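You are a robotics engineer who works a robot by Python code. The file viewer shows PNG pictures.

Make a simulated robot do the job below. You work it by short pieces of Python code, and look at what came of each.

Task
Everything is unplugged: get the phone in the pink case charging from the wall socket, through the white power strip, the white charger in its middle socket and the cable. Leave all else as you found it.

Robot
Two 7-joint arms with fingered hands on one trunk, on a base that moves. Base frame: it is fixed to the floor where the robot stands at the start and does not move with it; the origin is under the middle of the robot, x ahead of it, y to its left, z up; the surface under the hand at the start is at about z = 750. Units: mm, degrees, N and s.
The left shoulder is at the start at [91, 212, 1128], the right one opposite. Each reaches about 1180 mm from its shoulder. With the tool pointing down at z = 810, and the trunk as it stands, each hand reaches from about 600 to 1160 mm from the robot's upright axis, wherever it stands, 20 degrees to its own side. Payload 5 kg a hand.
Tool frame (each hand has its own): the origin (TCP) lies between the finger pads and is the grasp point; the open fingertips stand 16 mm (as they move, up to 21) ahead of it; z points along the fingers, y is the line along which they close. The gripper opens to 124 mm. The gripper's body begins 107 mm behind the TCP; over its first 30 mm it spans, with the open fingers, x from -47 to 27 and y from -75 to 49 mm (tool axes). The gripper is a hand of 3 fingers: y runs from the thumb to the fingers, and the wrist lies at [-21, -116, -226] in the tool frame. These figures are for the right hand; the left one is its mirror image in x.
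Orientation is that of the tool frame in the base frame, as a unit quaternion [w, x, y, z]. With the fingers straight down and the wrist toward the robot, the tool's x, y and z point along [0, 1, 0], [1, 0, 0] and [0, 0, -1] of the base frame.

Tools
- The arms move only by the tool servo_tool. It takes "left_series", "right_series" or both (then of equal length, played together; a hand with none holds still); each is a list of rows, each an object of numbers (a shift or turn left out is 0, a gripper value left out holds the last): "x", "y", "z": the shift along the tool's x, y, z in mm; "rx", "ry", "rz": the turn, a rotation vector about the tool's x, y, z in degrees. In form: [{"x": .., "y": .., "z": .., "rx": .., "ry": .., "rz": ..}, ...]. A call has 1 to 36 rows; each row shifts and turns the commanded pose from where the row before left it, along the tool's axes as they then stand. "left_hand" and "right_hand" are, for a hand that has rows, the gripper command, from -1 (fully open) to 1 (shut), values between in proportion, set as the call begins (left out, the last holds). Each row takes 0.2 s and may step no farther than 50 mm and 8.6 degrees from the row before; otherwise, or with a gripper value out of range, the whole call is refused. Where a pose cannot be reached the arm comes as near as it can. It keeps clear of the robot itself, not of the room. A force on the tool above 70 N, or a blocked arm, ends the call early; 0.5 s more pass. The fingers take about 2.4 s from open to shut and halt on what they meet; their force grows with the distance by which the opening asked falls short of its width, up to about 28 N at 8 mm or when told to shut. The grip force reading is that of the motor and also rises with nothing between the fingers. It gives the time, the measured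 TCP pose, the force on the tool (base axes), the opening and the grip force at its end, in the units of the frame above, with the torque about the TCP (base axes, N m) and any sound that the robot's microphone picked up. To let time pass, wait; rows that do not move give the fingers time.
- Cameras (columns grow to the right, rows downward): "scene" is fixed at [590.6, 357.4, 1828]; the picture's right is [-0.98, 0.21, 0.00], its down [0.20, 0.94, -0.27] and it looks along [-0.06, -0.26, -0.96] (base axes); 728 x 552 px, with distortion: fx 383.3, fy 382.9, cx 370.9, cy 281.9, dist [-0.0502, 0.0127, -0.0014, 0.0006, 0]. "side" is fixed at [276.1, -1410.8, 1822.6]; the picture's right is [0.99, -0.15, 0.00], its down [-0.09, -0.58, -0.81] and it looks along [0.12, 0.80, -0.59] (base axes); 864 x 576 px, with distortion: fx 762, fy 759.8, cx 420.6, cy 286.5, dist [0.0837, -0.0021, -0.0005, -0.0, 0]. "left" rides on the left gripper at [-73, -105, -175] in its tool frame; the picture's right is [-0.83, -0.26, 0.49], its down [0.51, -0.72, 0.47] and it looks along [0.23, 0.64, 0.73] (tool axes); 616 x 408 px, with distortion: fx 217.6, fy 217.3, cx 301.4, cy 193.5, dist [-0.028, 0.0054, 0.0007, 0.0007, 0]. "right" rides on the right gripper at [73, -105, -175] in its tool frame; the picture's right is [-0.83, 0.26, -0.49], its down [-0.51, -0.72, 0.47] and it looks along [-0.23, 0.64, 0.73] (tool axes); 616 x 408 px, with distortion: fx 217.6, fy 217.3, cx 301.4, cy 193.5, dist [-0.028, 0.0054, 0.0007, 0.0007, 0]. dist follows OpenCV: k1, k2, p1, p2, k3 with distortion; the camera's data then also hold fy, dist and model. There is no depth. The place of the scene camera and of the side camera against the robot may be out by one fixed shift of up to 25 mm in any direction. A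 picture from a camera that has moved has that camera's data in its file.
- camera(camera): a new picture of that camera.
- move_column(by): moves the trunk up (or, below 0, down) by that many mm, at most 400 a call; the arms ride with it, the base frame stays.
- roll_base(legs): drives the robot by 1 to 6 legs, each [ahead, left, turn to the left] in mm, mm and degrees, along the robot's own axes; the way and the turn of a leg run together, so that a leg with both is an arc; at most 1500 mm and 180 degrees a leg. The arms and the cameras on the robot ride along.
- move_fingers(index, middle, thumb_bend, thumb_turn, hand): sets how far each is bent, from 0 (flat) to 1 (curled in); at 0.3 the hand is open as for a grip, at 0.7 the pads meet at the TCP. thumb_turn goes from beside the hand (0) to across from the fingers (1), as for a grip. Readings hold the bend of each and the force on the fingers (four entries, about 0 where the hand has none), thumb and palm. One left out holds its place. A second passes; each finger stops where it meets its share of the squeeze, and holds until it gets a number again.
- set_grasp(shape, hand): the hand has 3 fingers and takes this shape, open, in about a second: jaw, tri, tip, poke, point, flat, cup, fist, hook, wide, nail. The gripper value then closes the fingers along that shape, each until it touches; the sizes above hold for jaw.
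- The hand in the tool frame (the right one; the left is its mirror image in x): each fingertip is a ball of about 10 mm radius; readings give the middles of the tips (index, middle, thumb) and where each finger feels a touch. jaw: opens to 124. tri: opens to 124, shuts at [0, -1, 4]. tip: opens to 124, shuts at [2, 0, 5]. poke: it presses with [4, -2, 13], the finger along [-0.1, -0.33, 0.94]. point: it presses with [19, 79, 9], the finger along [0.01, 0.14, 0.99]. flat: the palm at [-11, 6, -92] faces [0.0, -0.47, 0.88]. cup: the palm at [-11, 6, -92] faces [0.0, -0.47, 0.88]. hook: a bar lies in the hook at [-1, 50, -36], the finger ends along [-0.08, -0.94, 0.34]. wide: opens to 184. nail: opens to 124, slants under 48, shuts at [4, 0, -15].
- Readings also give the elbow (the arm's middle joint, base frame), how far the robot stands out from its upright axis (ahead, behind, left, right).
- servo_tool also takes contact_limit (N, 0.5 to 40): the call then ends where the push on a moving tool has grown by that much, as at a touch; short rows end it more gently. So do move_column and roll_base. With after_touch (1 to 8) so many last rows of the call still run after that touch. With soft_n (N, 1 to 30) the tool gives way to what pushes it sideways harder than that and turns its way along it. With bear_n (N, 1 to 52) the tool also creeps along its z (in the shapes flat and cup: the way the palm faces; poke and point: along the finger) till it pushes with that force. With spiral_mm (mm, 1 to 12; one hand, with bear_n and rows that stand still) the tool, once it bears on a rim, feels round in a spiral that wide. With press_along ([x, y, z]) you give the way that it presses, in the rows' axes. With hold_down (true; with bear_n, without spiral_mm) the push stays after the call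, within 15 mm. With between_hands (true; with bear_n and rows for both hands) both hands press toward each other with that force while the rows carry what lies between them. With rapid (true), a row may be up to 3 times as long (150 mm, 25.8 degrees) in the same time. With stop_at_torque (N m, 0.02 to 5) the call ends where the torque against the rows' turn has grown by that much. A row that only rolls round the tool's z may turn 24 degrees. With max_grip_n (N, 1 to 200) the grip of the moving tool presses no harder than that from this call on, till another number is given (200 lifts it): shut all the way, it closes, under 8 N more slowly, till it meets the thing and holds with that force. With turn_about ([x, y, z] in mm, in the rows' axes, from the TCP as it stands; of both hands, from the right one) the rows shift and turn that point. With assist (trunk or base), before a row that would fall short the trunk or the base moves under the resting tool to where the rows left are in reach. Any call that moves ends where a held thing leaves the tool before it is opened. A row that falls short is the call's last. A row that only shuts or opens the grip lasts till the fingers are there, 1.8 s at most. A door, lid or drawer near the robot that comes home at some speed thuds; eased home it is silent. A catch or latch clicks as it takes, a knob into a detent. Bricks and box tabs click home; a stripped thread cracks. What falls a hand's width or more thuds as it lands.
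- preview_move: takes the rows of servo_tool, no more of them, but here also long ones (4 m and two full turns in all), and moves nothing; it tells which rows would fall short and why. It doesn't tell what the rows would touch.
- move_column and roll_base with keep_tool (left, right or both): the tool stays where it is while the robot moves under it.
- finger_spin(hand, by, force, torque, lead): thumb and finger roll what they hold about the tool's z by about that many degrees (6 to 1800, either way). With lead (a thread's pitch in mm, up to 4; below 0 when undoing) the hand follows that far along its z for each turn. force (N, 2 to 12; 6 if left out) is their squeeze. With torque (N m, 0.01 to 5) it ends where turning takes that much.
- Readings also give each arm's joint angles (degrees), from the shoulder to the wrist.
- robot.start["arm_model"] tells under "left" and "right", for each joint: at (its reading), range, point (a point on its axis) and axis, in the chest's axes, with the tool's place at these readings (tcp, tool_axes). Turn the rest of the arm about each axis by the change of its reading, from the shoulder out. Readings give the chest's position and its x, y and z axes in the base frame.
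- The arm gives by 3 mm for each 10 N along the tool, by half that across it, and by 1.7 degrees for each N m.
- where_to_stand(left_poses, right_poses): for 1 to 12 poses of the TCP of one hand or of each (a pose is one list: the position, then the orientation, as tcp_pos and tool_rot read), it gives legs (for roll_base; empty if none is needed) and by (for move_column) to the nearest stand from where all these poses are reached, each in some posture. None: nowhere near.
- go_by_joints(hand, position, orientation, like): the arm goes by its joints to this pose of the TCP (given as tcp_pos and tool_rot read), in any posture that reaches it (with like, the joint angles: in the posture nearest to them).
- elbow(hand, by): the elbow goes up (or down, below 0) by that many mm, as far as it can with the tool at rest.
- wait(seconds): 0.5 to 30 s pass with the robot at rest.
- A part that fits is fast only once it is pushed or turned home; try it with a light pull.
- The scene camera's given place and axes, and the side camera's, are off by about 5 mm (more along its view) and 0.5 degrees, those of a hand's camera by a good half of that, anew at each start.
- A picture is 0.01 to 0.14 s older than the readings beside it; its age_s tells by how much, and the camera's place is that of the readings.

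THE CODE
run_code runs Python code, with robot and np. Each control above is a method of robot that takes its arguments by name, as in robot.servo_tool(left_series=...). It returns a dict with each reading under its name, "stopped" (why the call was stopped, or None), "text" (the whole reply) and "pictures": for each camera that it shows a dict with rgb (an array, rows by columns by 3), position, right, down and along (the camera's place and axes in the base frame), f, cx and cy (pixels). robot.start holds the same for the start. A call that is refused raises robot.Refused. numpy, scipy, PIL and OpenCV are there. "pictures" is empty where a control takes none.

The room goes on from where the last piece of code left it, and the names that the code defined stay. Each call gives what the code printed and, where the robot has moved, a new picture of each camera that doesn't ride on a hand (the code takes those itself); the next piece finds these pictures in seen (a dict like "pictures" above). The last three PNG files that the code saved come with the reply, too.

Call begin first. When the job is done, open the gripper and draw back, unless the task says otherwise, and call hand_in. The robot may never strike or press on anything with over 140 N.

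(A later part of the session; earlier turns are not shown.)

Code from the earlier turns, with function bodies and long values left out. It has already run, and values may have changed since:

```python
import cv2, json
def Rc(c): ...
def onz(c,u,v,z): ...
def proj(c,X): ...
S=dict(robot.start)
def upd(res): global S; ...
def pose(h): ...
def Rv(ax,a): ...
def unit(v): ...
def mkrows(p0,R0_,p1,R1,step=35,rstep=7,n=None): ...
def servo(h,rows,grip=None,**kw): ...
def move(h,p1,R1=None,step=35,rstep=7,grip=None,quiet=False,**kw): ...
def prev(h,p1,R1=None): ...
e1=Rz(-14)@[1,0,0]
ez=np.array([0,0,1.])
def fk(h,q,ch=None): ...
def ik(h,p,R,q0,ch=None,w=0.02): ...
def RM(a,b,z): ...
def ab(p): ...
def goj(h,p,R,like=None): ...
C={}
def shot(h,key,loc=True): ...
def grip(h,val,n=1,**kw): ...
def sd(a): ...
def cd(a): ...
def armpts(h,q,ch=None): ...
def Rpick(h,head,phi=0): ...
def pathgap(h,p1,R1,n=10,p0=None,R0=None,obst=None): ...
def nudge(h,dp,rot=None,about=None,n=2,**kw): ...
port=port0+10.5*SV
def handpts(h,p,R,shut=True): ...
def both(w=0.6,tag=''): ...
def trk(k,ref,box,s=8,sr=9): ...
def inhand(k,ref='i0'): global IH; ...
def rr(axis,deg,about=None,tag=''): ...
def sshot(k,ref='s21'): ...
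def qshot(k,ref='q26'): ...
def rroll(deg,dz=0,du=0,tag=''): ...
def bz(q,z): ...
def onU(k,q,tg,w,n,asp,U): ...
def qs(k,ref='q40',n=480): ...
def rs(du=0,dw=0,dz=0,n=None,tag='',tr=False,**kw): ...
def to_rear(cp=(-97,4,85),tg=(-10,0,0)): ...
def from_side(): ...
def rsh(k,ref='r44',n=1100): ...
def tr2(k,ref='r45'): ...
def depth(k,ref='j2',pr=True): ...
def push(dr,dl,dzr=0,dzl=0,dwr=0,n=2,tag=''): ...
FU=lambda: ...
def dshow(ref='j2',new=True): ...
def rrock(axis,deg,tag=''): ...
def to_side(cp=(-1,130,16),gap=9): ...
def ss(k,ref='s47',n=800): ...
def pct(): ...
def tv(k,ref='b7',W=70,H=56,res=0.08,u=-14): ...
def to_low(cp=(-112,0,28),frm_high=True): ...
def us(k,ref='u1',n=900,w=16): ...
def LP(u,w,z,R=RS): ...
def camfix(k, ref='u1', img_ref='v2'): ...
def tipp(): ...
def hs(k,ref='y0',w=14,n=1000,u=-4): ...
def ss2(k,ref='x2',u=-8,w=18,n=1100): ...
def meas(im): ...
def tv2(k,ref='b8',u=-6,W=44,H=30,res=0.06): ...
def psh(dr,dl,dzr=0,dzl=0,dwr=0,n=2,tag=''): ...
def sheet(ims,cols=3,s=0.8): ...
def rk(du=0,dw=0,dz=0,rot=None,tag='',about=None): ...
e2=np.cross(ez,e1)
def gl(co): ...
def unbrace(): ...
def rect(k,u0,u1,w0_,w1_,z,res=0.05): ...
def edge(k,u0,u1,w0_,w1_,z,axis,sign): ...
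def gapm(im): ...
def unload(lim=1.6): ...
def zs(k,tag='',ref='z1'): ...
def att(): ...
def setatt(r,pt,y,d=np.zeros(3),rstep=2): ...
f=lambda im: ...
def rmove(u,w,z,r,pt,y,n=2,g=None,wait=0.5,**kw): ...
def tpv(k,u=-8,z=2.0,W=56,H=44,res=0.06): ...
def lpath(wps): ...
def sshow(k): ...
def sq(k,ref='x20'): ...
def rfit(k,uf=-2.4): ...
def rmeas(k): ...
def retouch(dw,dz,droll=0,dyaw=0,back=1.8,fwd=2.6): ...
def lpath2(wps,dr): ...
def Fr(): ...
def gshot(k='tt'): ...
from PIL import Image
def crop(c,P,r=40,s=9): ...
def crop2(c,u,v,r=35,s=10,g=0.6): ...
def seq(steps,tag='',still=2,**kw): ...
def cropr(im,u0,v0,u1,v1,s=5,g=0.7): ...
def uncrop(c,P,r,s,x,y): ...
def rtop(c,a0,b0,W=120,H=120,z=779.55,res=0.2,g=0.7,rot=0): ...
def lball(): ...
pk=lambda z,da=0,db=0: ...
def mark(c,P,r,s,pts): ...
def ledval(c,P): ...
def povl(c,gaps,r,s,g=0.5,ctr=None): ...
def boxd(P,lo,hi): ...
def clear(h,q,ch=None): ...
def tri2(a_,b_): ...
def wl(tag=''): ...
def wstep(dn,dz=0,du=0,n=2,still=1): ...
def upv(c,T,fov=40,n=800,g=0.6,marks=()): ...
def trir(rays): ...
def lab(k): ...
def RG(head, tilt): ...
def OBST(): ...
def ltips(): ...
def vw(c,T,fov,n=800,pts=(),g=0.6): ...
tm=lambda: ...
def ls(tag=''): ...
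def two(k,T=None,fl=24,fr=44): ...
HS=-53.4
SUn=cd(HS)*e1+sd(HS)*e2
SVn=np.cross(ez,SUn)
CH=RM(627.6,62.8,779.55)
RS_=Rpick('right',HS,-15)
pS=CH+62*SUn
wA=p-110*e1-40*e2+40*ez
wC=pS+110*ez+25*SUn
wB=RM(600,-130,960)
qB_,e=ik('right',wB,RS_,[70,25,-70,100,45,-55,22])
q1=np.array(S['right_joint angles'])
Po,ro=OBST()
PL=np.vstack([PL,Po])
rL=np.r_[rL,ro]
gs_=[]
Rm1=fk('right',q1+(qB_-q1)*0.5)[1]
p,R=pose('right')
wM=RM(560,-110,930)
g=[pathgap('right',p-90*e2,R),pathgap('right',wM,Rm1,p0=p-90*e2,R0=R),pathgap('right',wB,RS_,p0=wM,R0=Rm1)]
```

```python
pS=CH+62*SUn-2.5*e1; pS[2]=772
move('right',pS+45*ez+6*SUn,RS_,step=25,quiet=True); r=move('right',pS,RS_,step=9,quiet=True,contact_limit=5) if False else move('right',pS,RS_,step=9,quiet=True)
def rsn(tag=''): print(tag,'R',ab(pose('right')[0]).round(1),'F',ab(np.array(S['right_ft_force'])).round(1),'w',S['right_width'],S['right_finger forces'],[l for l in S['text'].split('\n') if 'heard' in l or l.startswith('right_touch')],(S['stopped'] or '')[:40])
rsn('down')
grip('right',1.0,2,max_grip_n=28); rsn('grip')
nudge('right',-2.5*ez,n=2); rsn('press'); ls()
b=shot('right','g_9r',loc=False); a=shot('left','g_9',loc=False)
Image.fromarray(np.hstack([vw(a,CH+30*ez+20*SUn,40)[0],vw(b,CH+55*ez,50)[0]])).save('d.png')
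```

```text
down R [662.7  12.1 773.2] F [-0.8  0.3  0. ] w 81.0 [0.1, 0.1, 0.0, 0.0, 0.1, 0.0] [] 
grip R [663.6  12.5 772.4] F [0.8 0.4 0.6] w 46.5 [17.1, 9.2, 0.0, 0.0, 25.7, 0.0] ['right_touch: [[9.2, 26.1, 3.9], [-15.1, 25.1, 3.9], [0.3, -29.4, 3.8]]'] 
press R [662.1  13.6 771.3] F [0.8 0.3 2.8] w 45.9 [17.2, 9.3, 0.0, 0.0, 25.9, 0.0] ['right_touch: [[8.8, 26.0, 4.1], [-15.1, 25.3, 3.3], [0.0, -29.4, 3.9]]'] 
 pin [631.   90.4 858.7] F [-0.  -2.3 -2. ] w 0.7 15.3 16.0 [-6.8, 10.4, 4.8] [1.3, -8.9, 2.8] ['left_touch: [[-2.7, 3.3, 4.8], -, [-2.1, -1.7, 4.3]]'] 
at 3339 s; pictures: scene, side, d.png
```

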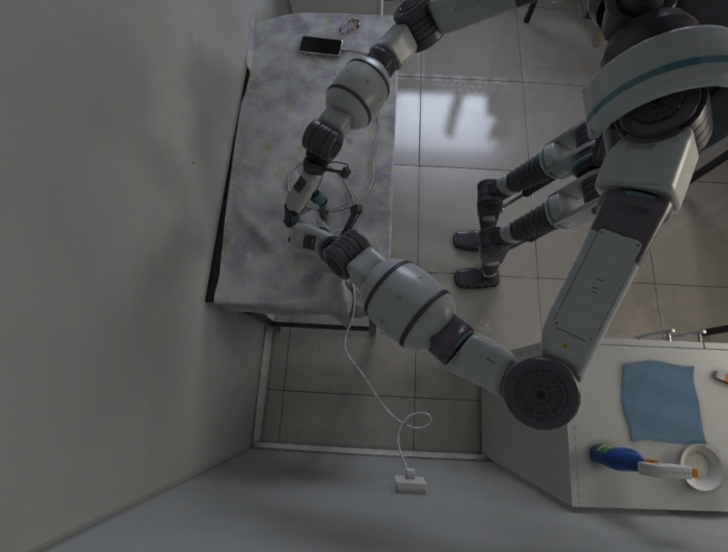

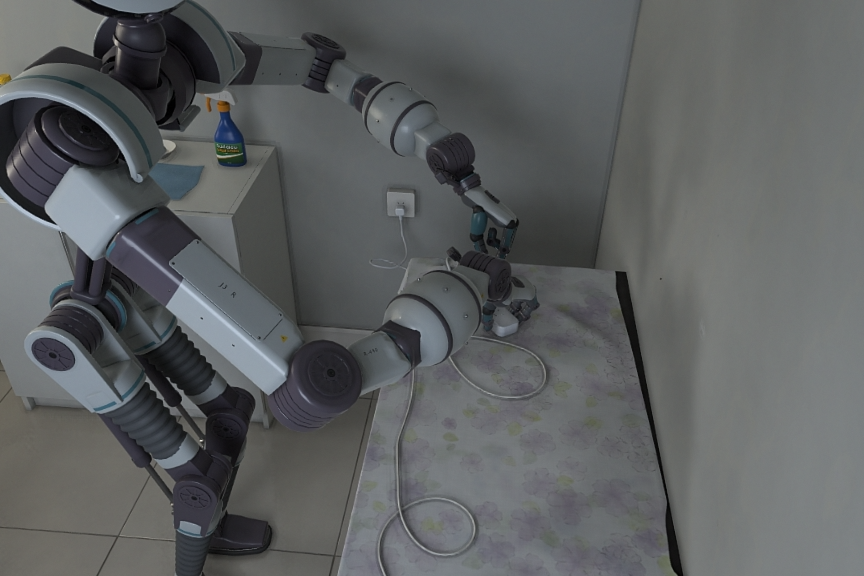

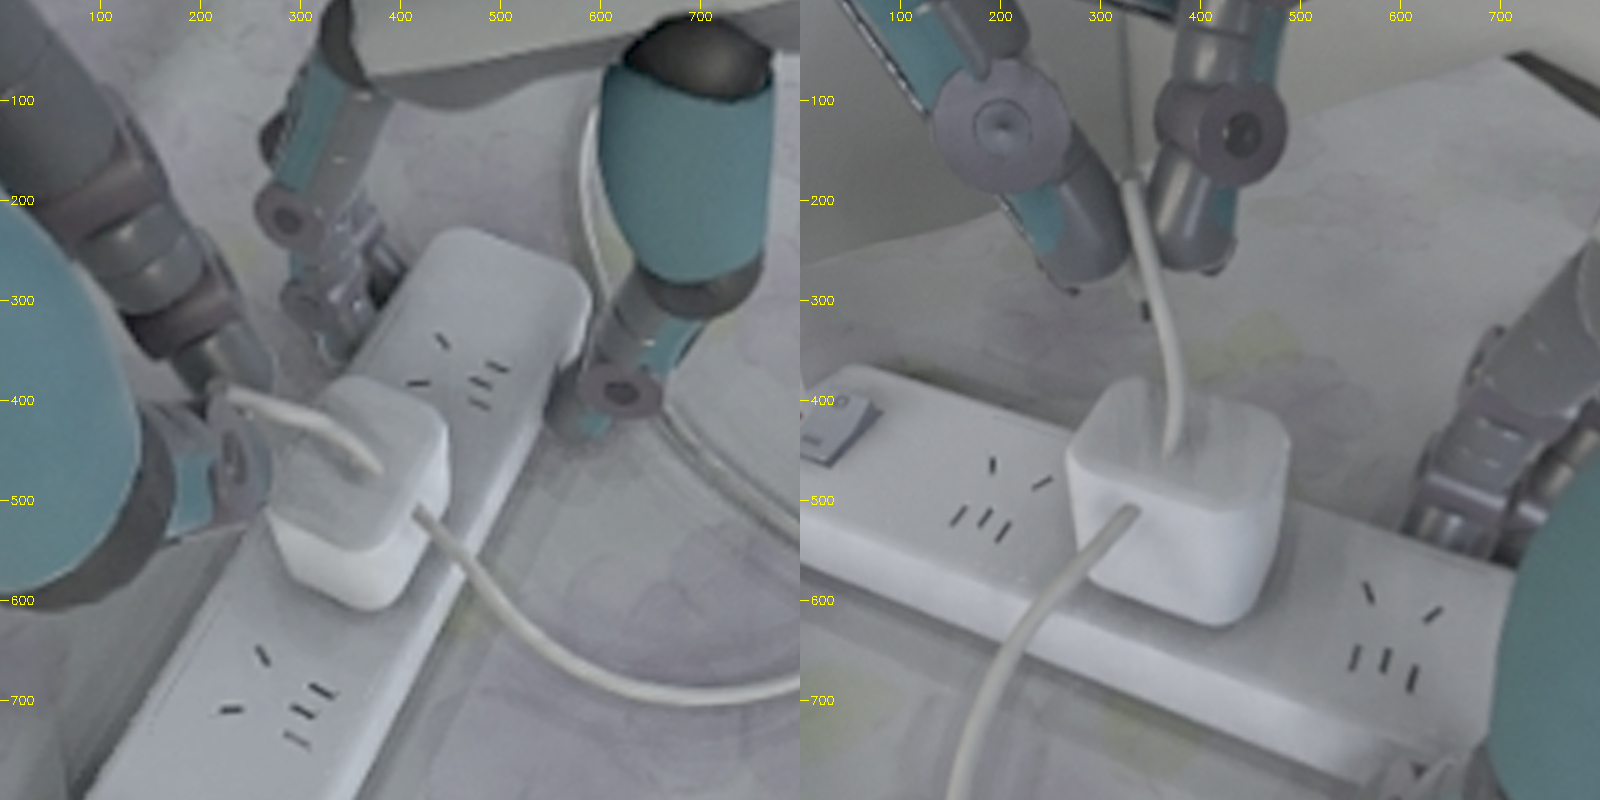

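```python
def lpin():
    p,R=pose('left'); return p+R@tm()
def rv(k,tag='',T=None,fov=40,n=520):
    b=shot('right',k,loc=False); im=vw(b,CH+55*ez if T is None else T,fov,n=n)[0]; cv2.putText(im,tag,(20,n-15),0,0.8,(255,255,0),2); return im
IM=[]
d=RM(622,56,866)-lpin(); p,R=pose('left'); move('left',p+d,R,step=8,quiet=True); ls('over'); IM.append(rv('h_0','over'))
for i in range(5):
    nudge('left',4*ez,n=2); ls('p%d'%i); F=-S['left_ft_force'][2]; IM.append(rv('h_1','F%.1f'%F))
    if F>9 or S['left_finger forces'][0]<5: break
rsn()
while len(IM)%3: IM.append(np.zeros_like(IM[0]))
Image.fromarray(np.vstack([np.hstack(IM[i:i+3]) for i in range(0,len(IM),3)])).save('d.png')
```

```text
over pin [620.7  57.1 865.5] F [ 0.4  2.4 -3.3] w 0.6 14.6 14.7 [-5.1, 9.5, 4.5] [2.1, -9.4, 2.9] ['left_touch: [[-4.1, 4.6, 4.9], -, [-1.1, -2.9, 4.6]]'] 
p0 pin [620.8  57.3 867.4] F [ 0.8  1.2 -5.1] w 0.6 13.7 14.0 [-5.1, 9.5, 4.5] [2.1, -9.4, 2.9] ['left_touch: [[-3.8, 4.1, 4.4], -, [-1.2, -1.7, 4.0]]'] 
p1 pin [621.9  57.5 872.5] F [ 0.4  1.7 -7.4] w 0.6 13.3 13.6 [-5.1, 9.5, 4.5] [2.1, -9.4, 2.9] ['left_touch: [[-3.4, 4.3, 4.2], -, [-0.9, -2.3, 3.6]]'] 
p2 pin [622.4  57.8 874.9] F [-0.1  1.2 -8.1] w 0.7 12.8 13.2 [-5.1, 9.5, 4.5] [3.5, -8.7, 3.2] ['left_touch: [[-1.2, 2.5, 3.3], -, [-1.2, -1.6, 4.8]]'] 
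p3 pin [620.9  58.2 878.9] F [  1.2   1.3 -10.6] w 0.6 12.4 12.9 [-5.1, 9.5, 4.5] [3.5, -8.7, 3.2] ['left_touch: [[-1.9, 3.8, 4.8], -, [-1.4, -2.4, 3.9]]'] 
 R [663.   14.  773.3] F [-0.  -2.   8.5] w 45.2 [17.9, 8.2, 0.0, 0.1, 28.3, 0.0] ['right_touch: [[9.1, 25.1, 4.1], [-14.9, 25.6, 4.0], [0.8, -29.1, 4.3]]'] 
at 3345 s; pictures: scene, side, d.png
```

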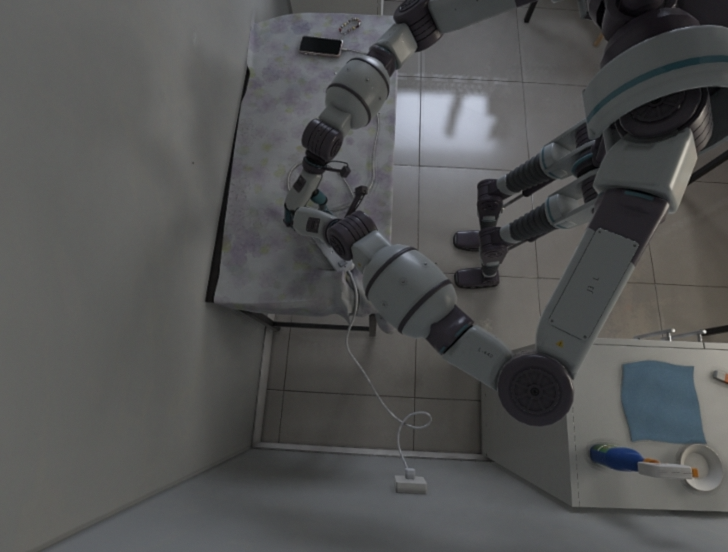

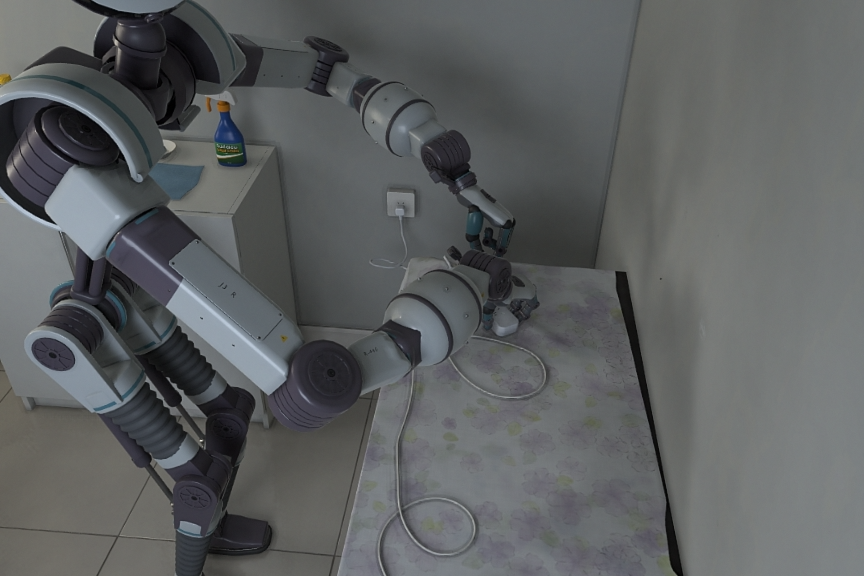

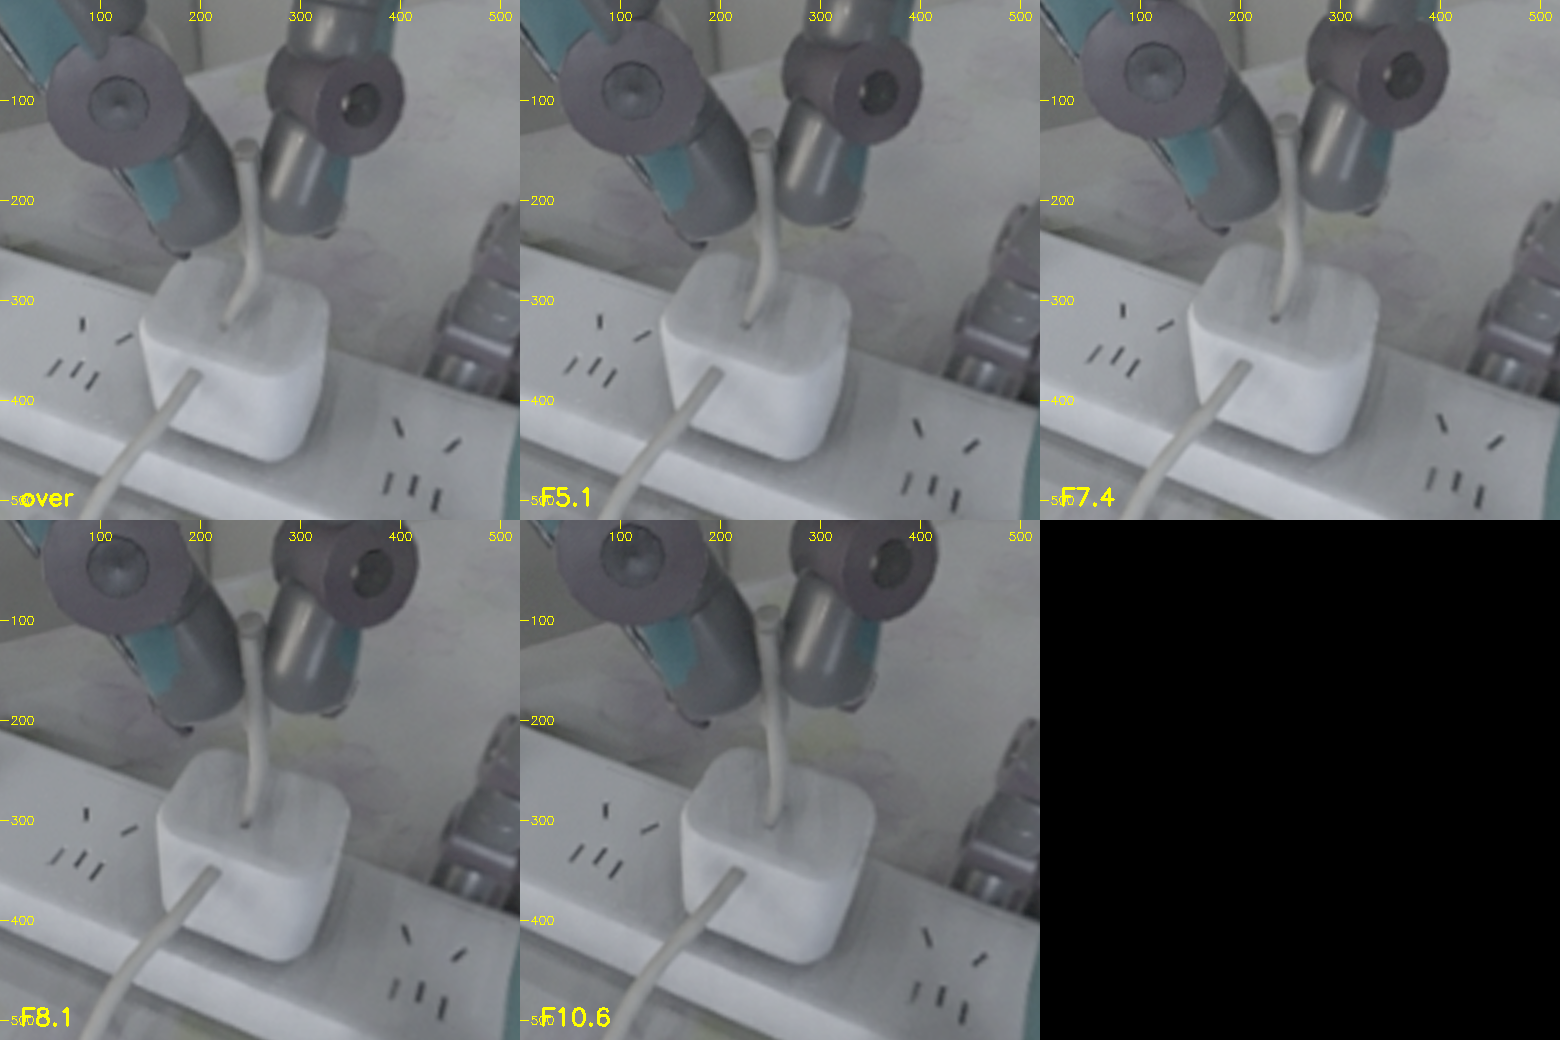

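```python
def brows(ld,rd=None,still=1,**kw):
    Rl=pose('left')[1]; Rr_=pose('right')[1]; rd=rd or [np.zeros(3)]*len(ld)
    L_=[dict(zip('xyz',map(float,Rl.T@d))) for d in ld]+[{'x':0.}]*still; R__=[dict(zip('xyz',map(float,Rr_.T@d))) for d in rd]+[{'x':0.}]*still
    return upd(robot.servo_tool(left_series=L_,right_series=R__,**kw))
IM=[]
brows([1.5*ez]*2,[-2.5*ez]*2,still=0); ls('a'); IM.append(rv('h_1','F%.1f'%-S['left_ft_force'][2]))
cir=[14*SUn*0.5,14*SUn*0.5,-14*SUn,-14*SUn,14*SUn,-12*SVn,-12*SVn,12*SVn,12*SVn,12*SVn,-12*SVn]
brows(cir); ls('circle'); IM.append(rv('h_1','F%.1f'%-S['left_ft_force'][2]))
if -S['left_ft_force'][2]>6:
    brows([2*ez]*2,[-1.5*ez]*2); ls('b'); IM.append(rv('h_1','F%.1f'%-S['left_ft_force'][2]))
rsn()
Image.fromarray(np.hstack(IM)).save('d.png')
```

```text
a pin [621.   58.6 880. ] F [  1.    0.7 -13.4] w 0.5 11.7 12.1 [-5.4, 9.2, 5.4] [3.2, -8.3, 3.0] ['left_touch: [[-2.4, 3.3, 5.1], -, [-0.9, -1.3, 4.2]]'] 
circle pin [607.1  47.1 891.3] F [0.9 0.5 0.5] w 0.1 0.0 0.0 [-7.8, -3.4, 0.9] [6.8, 5.8, -1.7] [] stopped in row 9 (left hand): the held t
 R [662.3  14.4 770.2] F [-0.2 -0.4  2.7] w 45.4 [17.0, 10.2, 0.0, 0.0, 27.4, 0.0] ['right_touch: [[9.0, 25.0, 4.0], [-14.3, 23.6, 5.0], [0.9, -29.0, 3.5]]'] stopped in row 9 (left hand): the held t
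at 3349 s; pictures: scene, side, d.png
```

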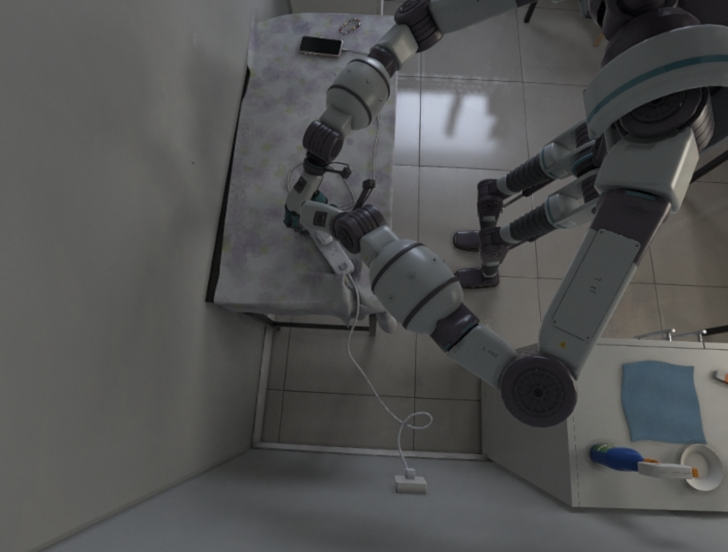

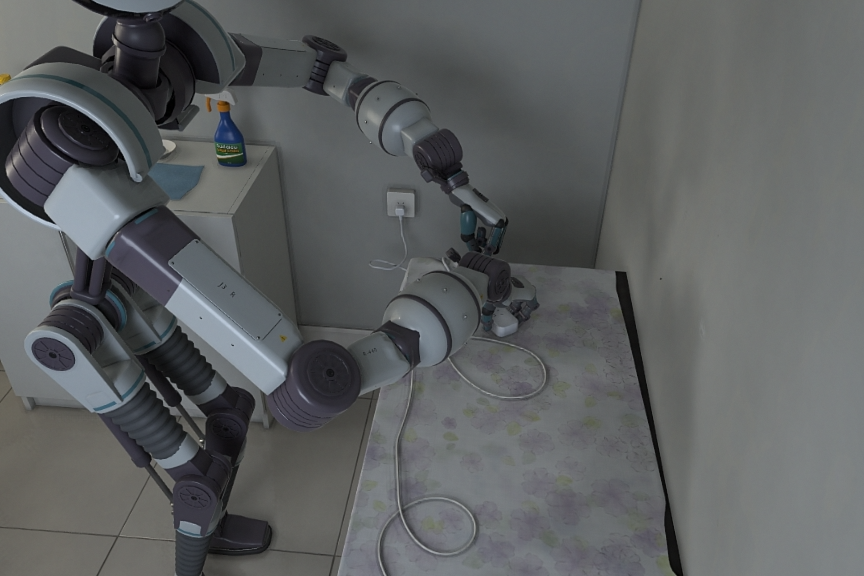

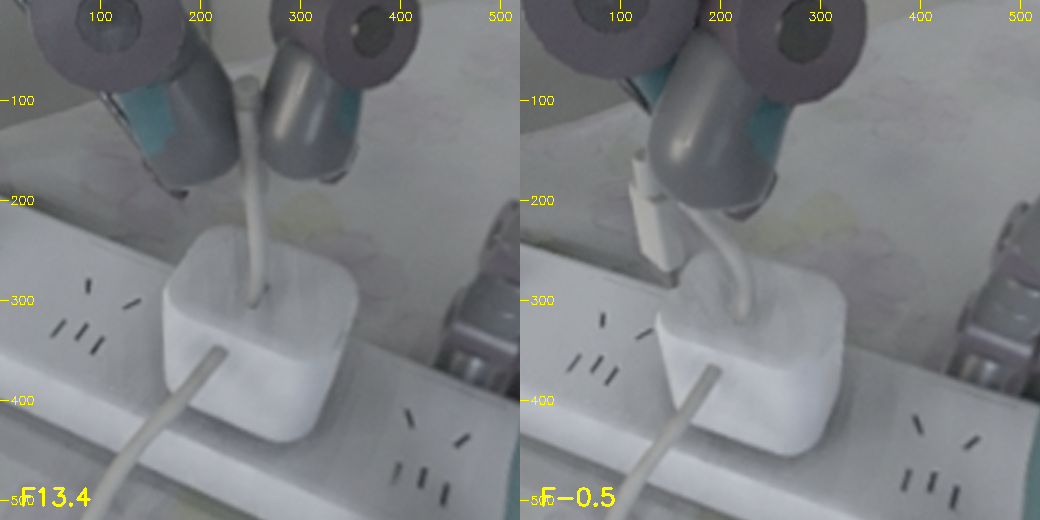

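```python
kk=list(C.keys()); i0=kk.index('D0_'); sel=[]
for k in ['C5_','D3_','D5_','D5l','E0l','E0r','F1','F3','F5','F9','H0','I0','J0','J2r','p3l','b5','u2r','l2']:
    c_=C.get(k)
    if c_ is None: continue
    T=port+10*ez if np.linalg.norm(c_['position']-port)<450 else RM(690,90,820)
    y=Rc(c_).T@(T-c_['position'])
    if y[2]<=0: continue
    u,v=proj(c_,T)
    if not(0<u<616 and 0<v<408): continue
    dist=np.linalg.norm(T-c_['position']); im=upv(c_,T,fov=np.degrees(2*np.arctan((70 if dist<450 else 150)/dist)),n=400)[0]; cv2.putText(im,k,(20,385),0,0.8,(255,255,0),2); sel.append(im)
for k in ['E0s','sc']:
    im=cv2.resize(cropr(C[k]['rgb'],240,170,380,310,4),(400,400)); cv2.putText(im,k,(20,385),0,0.8,(255,255,0),2); sel.append(im)
while len(sel)%5: sel.append(np.zeros_like(sel[0]))
Image.fromarray(np.vstack([np.hstack(sel[i:i+5]) for i in range(0,len(sel),5)])).save('d.png')
```

```text
at 3349 s; pictures: d.png
```

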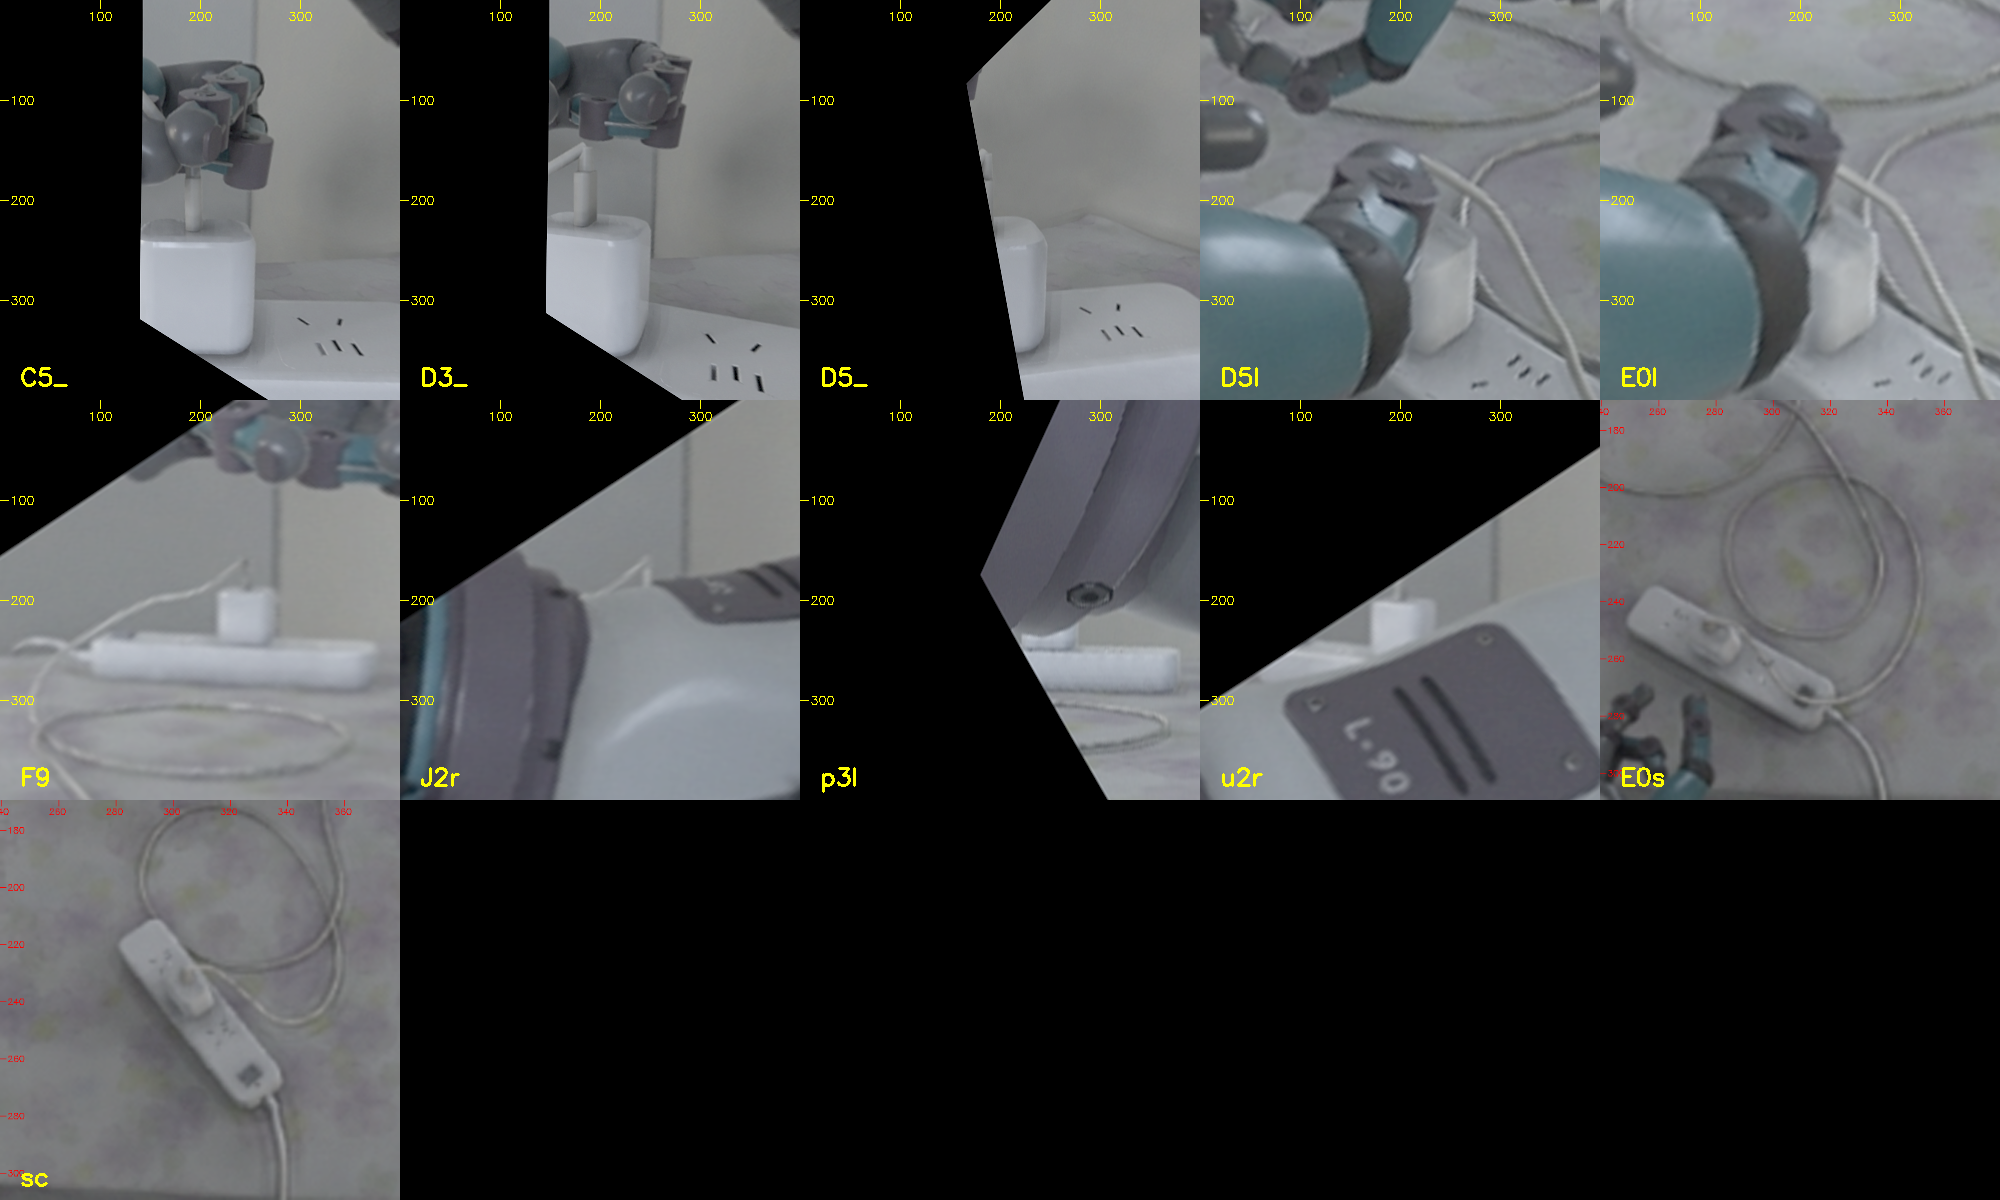

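```python
p,R=pose('left'); move('left',p+15*ez-10*SUn,R,step=15,grip=0.6,quiet=True,max_grip_n=10)
RL1=Rv(SVn,-28)@RG(HS-8,0); print('z',(np.stack([SUn,SVn,ez])@RL1[:,2]).round(2))
E0=CH-30*SVn+31*ez; pre=E0-75*RL1[:,2]-25*SUn
def hgap(pl_,Rl_):
    P1,r1=handpts('left',pl_,Rl_); _,_,P2,r2=armpts('right',np.array(S['right_joint angles'])); return round(float((np.linalg.norm(P1[:,None]-P2[None],axis=2)-r1[:,None]-r2[None]).min()))
print('gaps',hgap(pre,RL1),hgap(E0+6*RL1[:,2],RL1),hgap(*pose('left')))
r=prev('left',pre,RL1)
move('left',pre,RL1,step=30,rstep=8,quiet=True); ls()
a=shot('left','h_2',loc=False); b=shot('right','h_2r',loc=False)
i1,f1_,b1_=vw(a,CH+30*ez-15*SVn,26); i2,f2_,b2_=vw(b,CH+30*ez-15*SVn,40)
Image.fromarray(np.hstack([i1,i2])).save('d.png')
```

```text
z [ 0.47  0.   -0.88]
gaps 74 21 47
every row is in reach
left fingertips at the last pose, as now bent (base frame): [[576.0, -68.0, 884.0], [574.0, -14.0, 927.0], [570.0, -29.0, 865.0]]
 pin [567.5  91.5 875.5] F [-0.3 -0.4  0.2] w 27.1 0.0 0.0 [-2.1, 22.2, 4.8] [0.1, -21.8, 2.5] [] 
at 3354 s; pictures: scene, side, d.png
```

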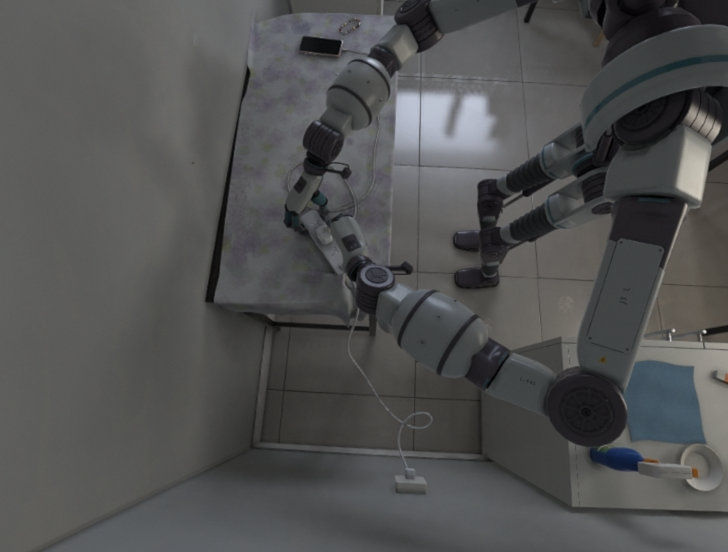

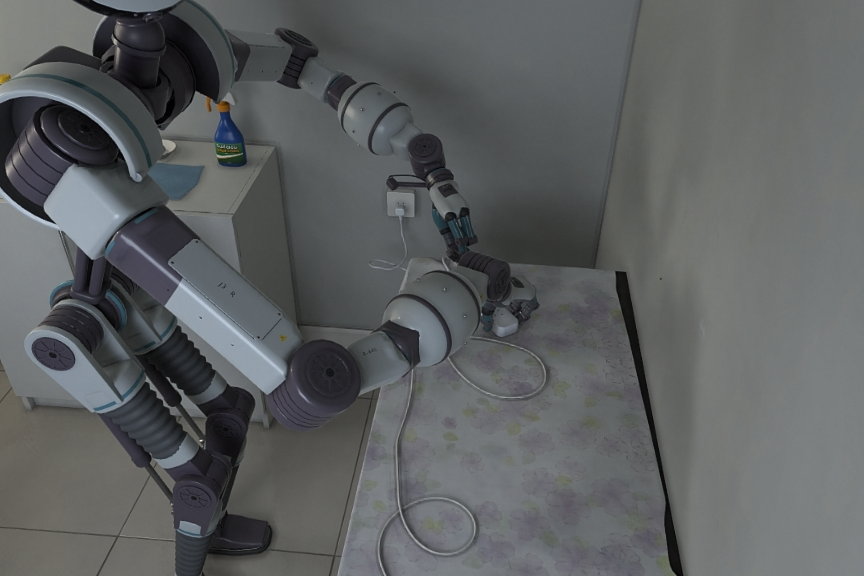

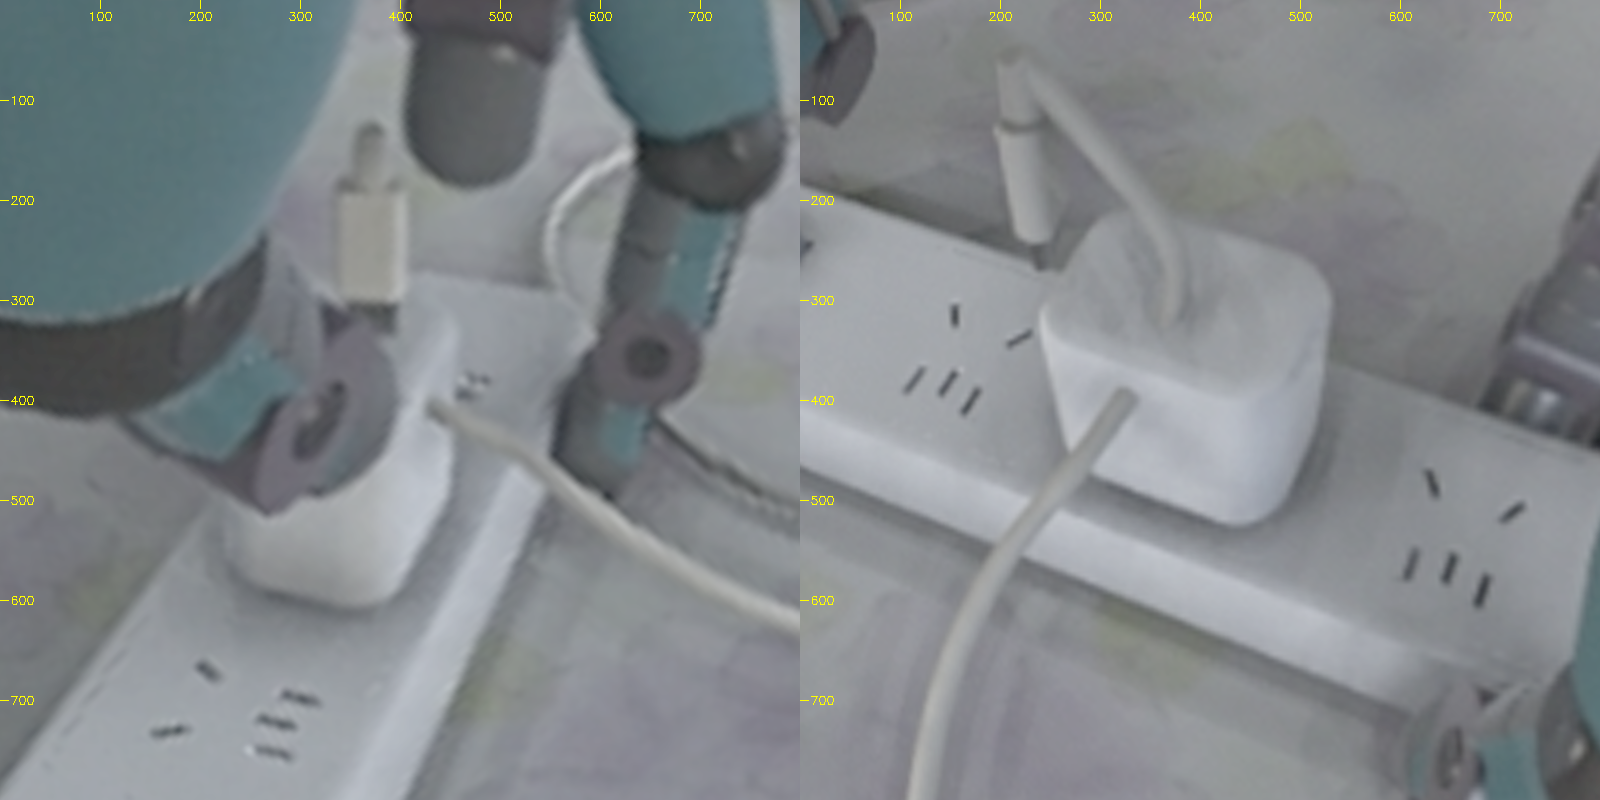

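```python
SM=np.stack([SUn,SVn,ez]); SVz_=lambda X:(SM@(X-CH)).round(1)
poly=np.array([(327,395),(280,462),(210,550),(160,640),(130,720)],float); dens=np.vstack([np.linspace(poly[i],poly[i+1],30) for i in range(4)])
EX=[]
for uv in [(434,405),(480,433),(530,460),(620,535),(700,585)]:
    best_=min(((trir([b1_(*uv),b2_(*q)])) for q in dens),key=lambda t:t[1][0]); EX.append(best_[0]); print(SVz_(best_[0]),best_[1])
print('exit',SVz_(trir([b1_(434,405),b2_(327,395)])[0]),'relief',SVz_(trir([b1_(371,133),b2_(212,58)])[0]),'port',SVz_(onz(C['h_2r'],*proj(C['h_2r'],b2_(368,322)[0]+100*b2_(368,322)[1]),822)))
```

```text
[ -9.1 -24.1  36.5] [0.1, 0.1]
[-11.  -32.7  33.9] [0.0, 0.0]
[-13.3 -42.   32. ] [0.0, 0.0]
[-17.9 -58.8  23.6] [0.1, 0.1]
[-18.5 -72.5  17.1] [0.1, 0.1]
exit [ -8.8 -23.5  36.7] relief [-22.6 -18.   91.7] port [ -6.7 -11.4  42.5]
at 3354 s; pictures: none, as the robot has not moved
```

```python
E1=CH+np.array([-11.5,-35.5,33.3])@SM; tg=E1+9*RL1[:,2]-RL1@np.array([-1,0,3.7])
move('left',tg-35*RL1[:,2]-6*SVn,RL1,step=25,grip=0.68,quiet=True); move('left',tg,RL1,step=9,quiet=True); ls('at'); IM=[rv('h_3','at',T=CH+35*ez-15*SVn)]
grip('left',1.0,2,max_grip_n=10); ls('shut'); IM.append(rv('h_3','shut',T=CH+35*ez-15*SVn))
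up=unit(ez-0.6*RL1[:,2])
for i in range(4):
    brows([2.5*up]*2,[-0.5*ez]*2,still=0); ls('l%d'%i); F=-S['left_ft_force'][2]; IM.append(rv('h_3','F%.1f'%F,T=CH+35*ez-15*SVn))
    if F>14: break
while len(IM)%3: IM.append(np.zeros_like(IM[0]))
Image.fromarray(np.vstack([np.hstack(IM[i:i+3]) for i in range(0,len(IM),3)])).save('d.png')
```

```text
at pin [594.   48.  804.2] F [-0.2  0.1  0.1] w 22.1 0.0 0.0 [-1.5, 19.9, 4.2] [-0.1, -21.3, 3.2] [] 
shut pin [593.2  45.9 803.2] F [ 0.6 -0.  -0.3] w 0.0 0.0 0.0 [-4.2, 7.4, 5.8] [-0.2, -7.1, 4.0] [] 
l0 pin [592.   46.9 807.2] F [-0.1 -0.7 -1.7] w 0.0 0.2 0.1 [-4.3, 6.4, 4.6] [-0.2, -7.1, 4.0] [] 
l1 pin [592.5  50.1 812.7] F [ 0.6 -0.6 -3.2] w 0.0 0.0 0.0 [-4.3, 6.4, 4.6] [-0.2, -7.1, 4.0] [] 
l2 pin [592.3  49.3 817.4] F [ 2.5  0.6 -4.6] w 0.0 0.1 0.1 [-4.3, 6.4, 4.6] [-0.2, -7.1, 4.0] [] 
l3 pin [592.7  50.  821.8] F [ 6.1 -0.2 -6.7] w 0.0 0.0 0.1 [-4.3, 6.4, 4.6] [-0.2, -7.1, 4.0] [] 
at 3364 s; pictures: scene, side, d.png
```

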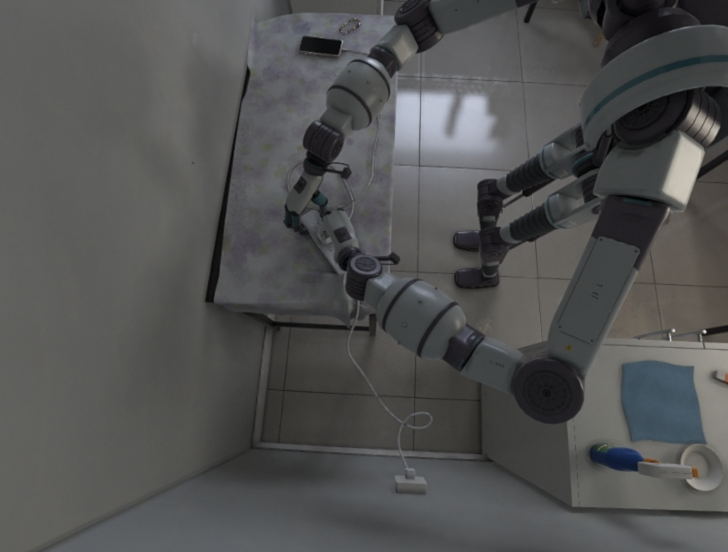

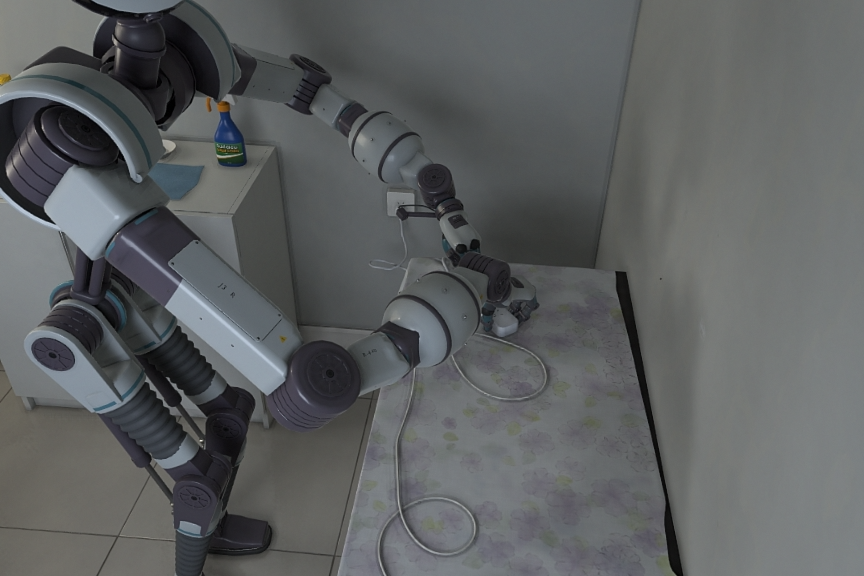

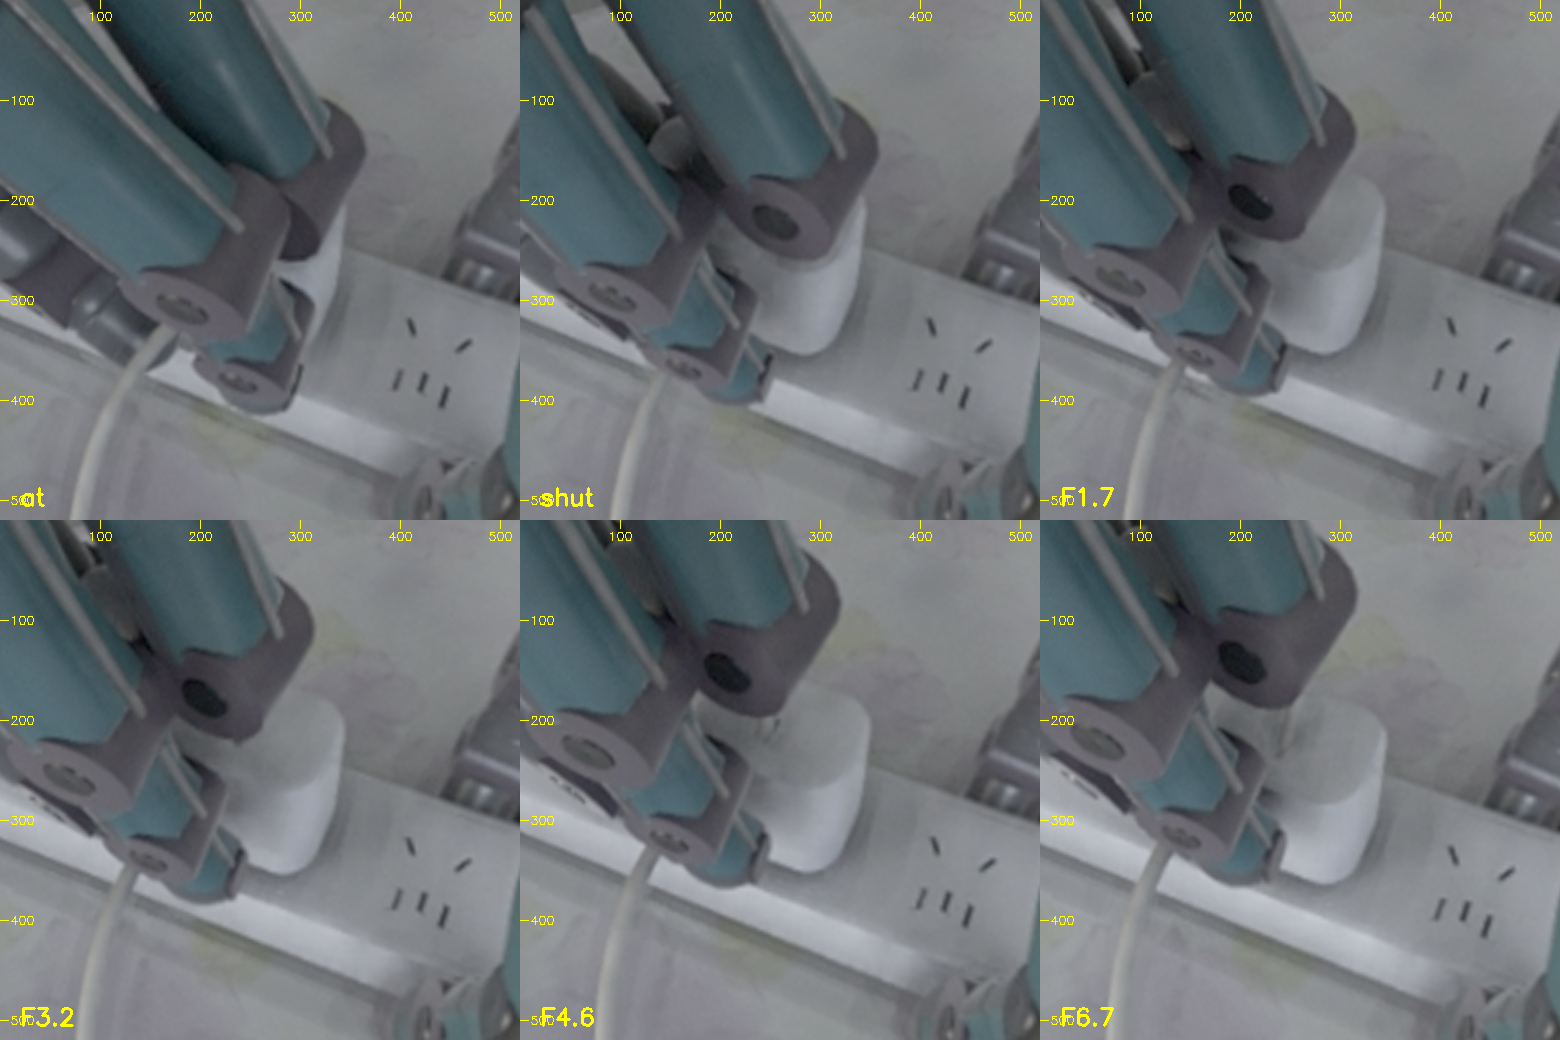

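```python
print(S['left_finger forces'],S['left_fingertips'],[l for l in S['text'].split('\n') if 'touch' in l],S['left_moment'],S['left_gripper_force']); rsn()
a=shot('left','h_4',loc=False); b=shot('right','h_4r',loc=False)
Image.fromarray(np.hstack([vw(a,lpin()+10*ez,36)[0],vw(b,CH+75*ez-25*SVn-30*SUn,64)[0]])).save('d.png')
```

```text
[0.0, 0.0, 0.0, 0.1, 0.1, 0.0] [[-4.3, 6.4, 4.6], [13.4, -3.3, -70.6], [-0.2, -7.1, 4.0]] ['right_touch: [[8.9, 23.8, 5.2], [-16.1, 25.1, 4.9], [-0.1, -30.6, 2.9]]'] [0.0, 0.07, 0.01] 9.9
 R [663.4  15.2 768. ] F [-5.3 -0.7  9.8] w 44.6 [15.9, 10.4, 0.0, 0.0, 30.0, 0.0] ['right_touch: [[8.9, 23.8, 5.2], [-16.1, 25.1, 4.9], [-0.1, -30.6, 2.9]]'] 
at 3364 s; pictures: d.png
```

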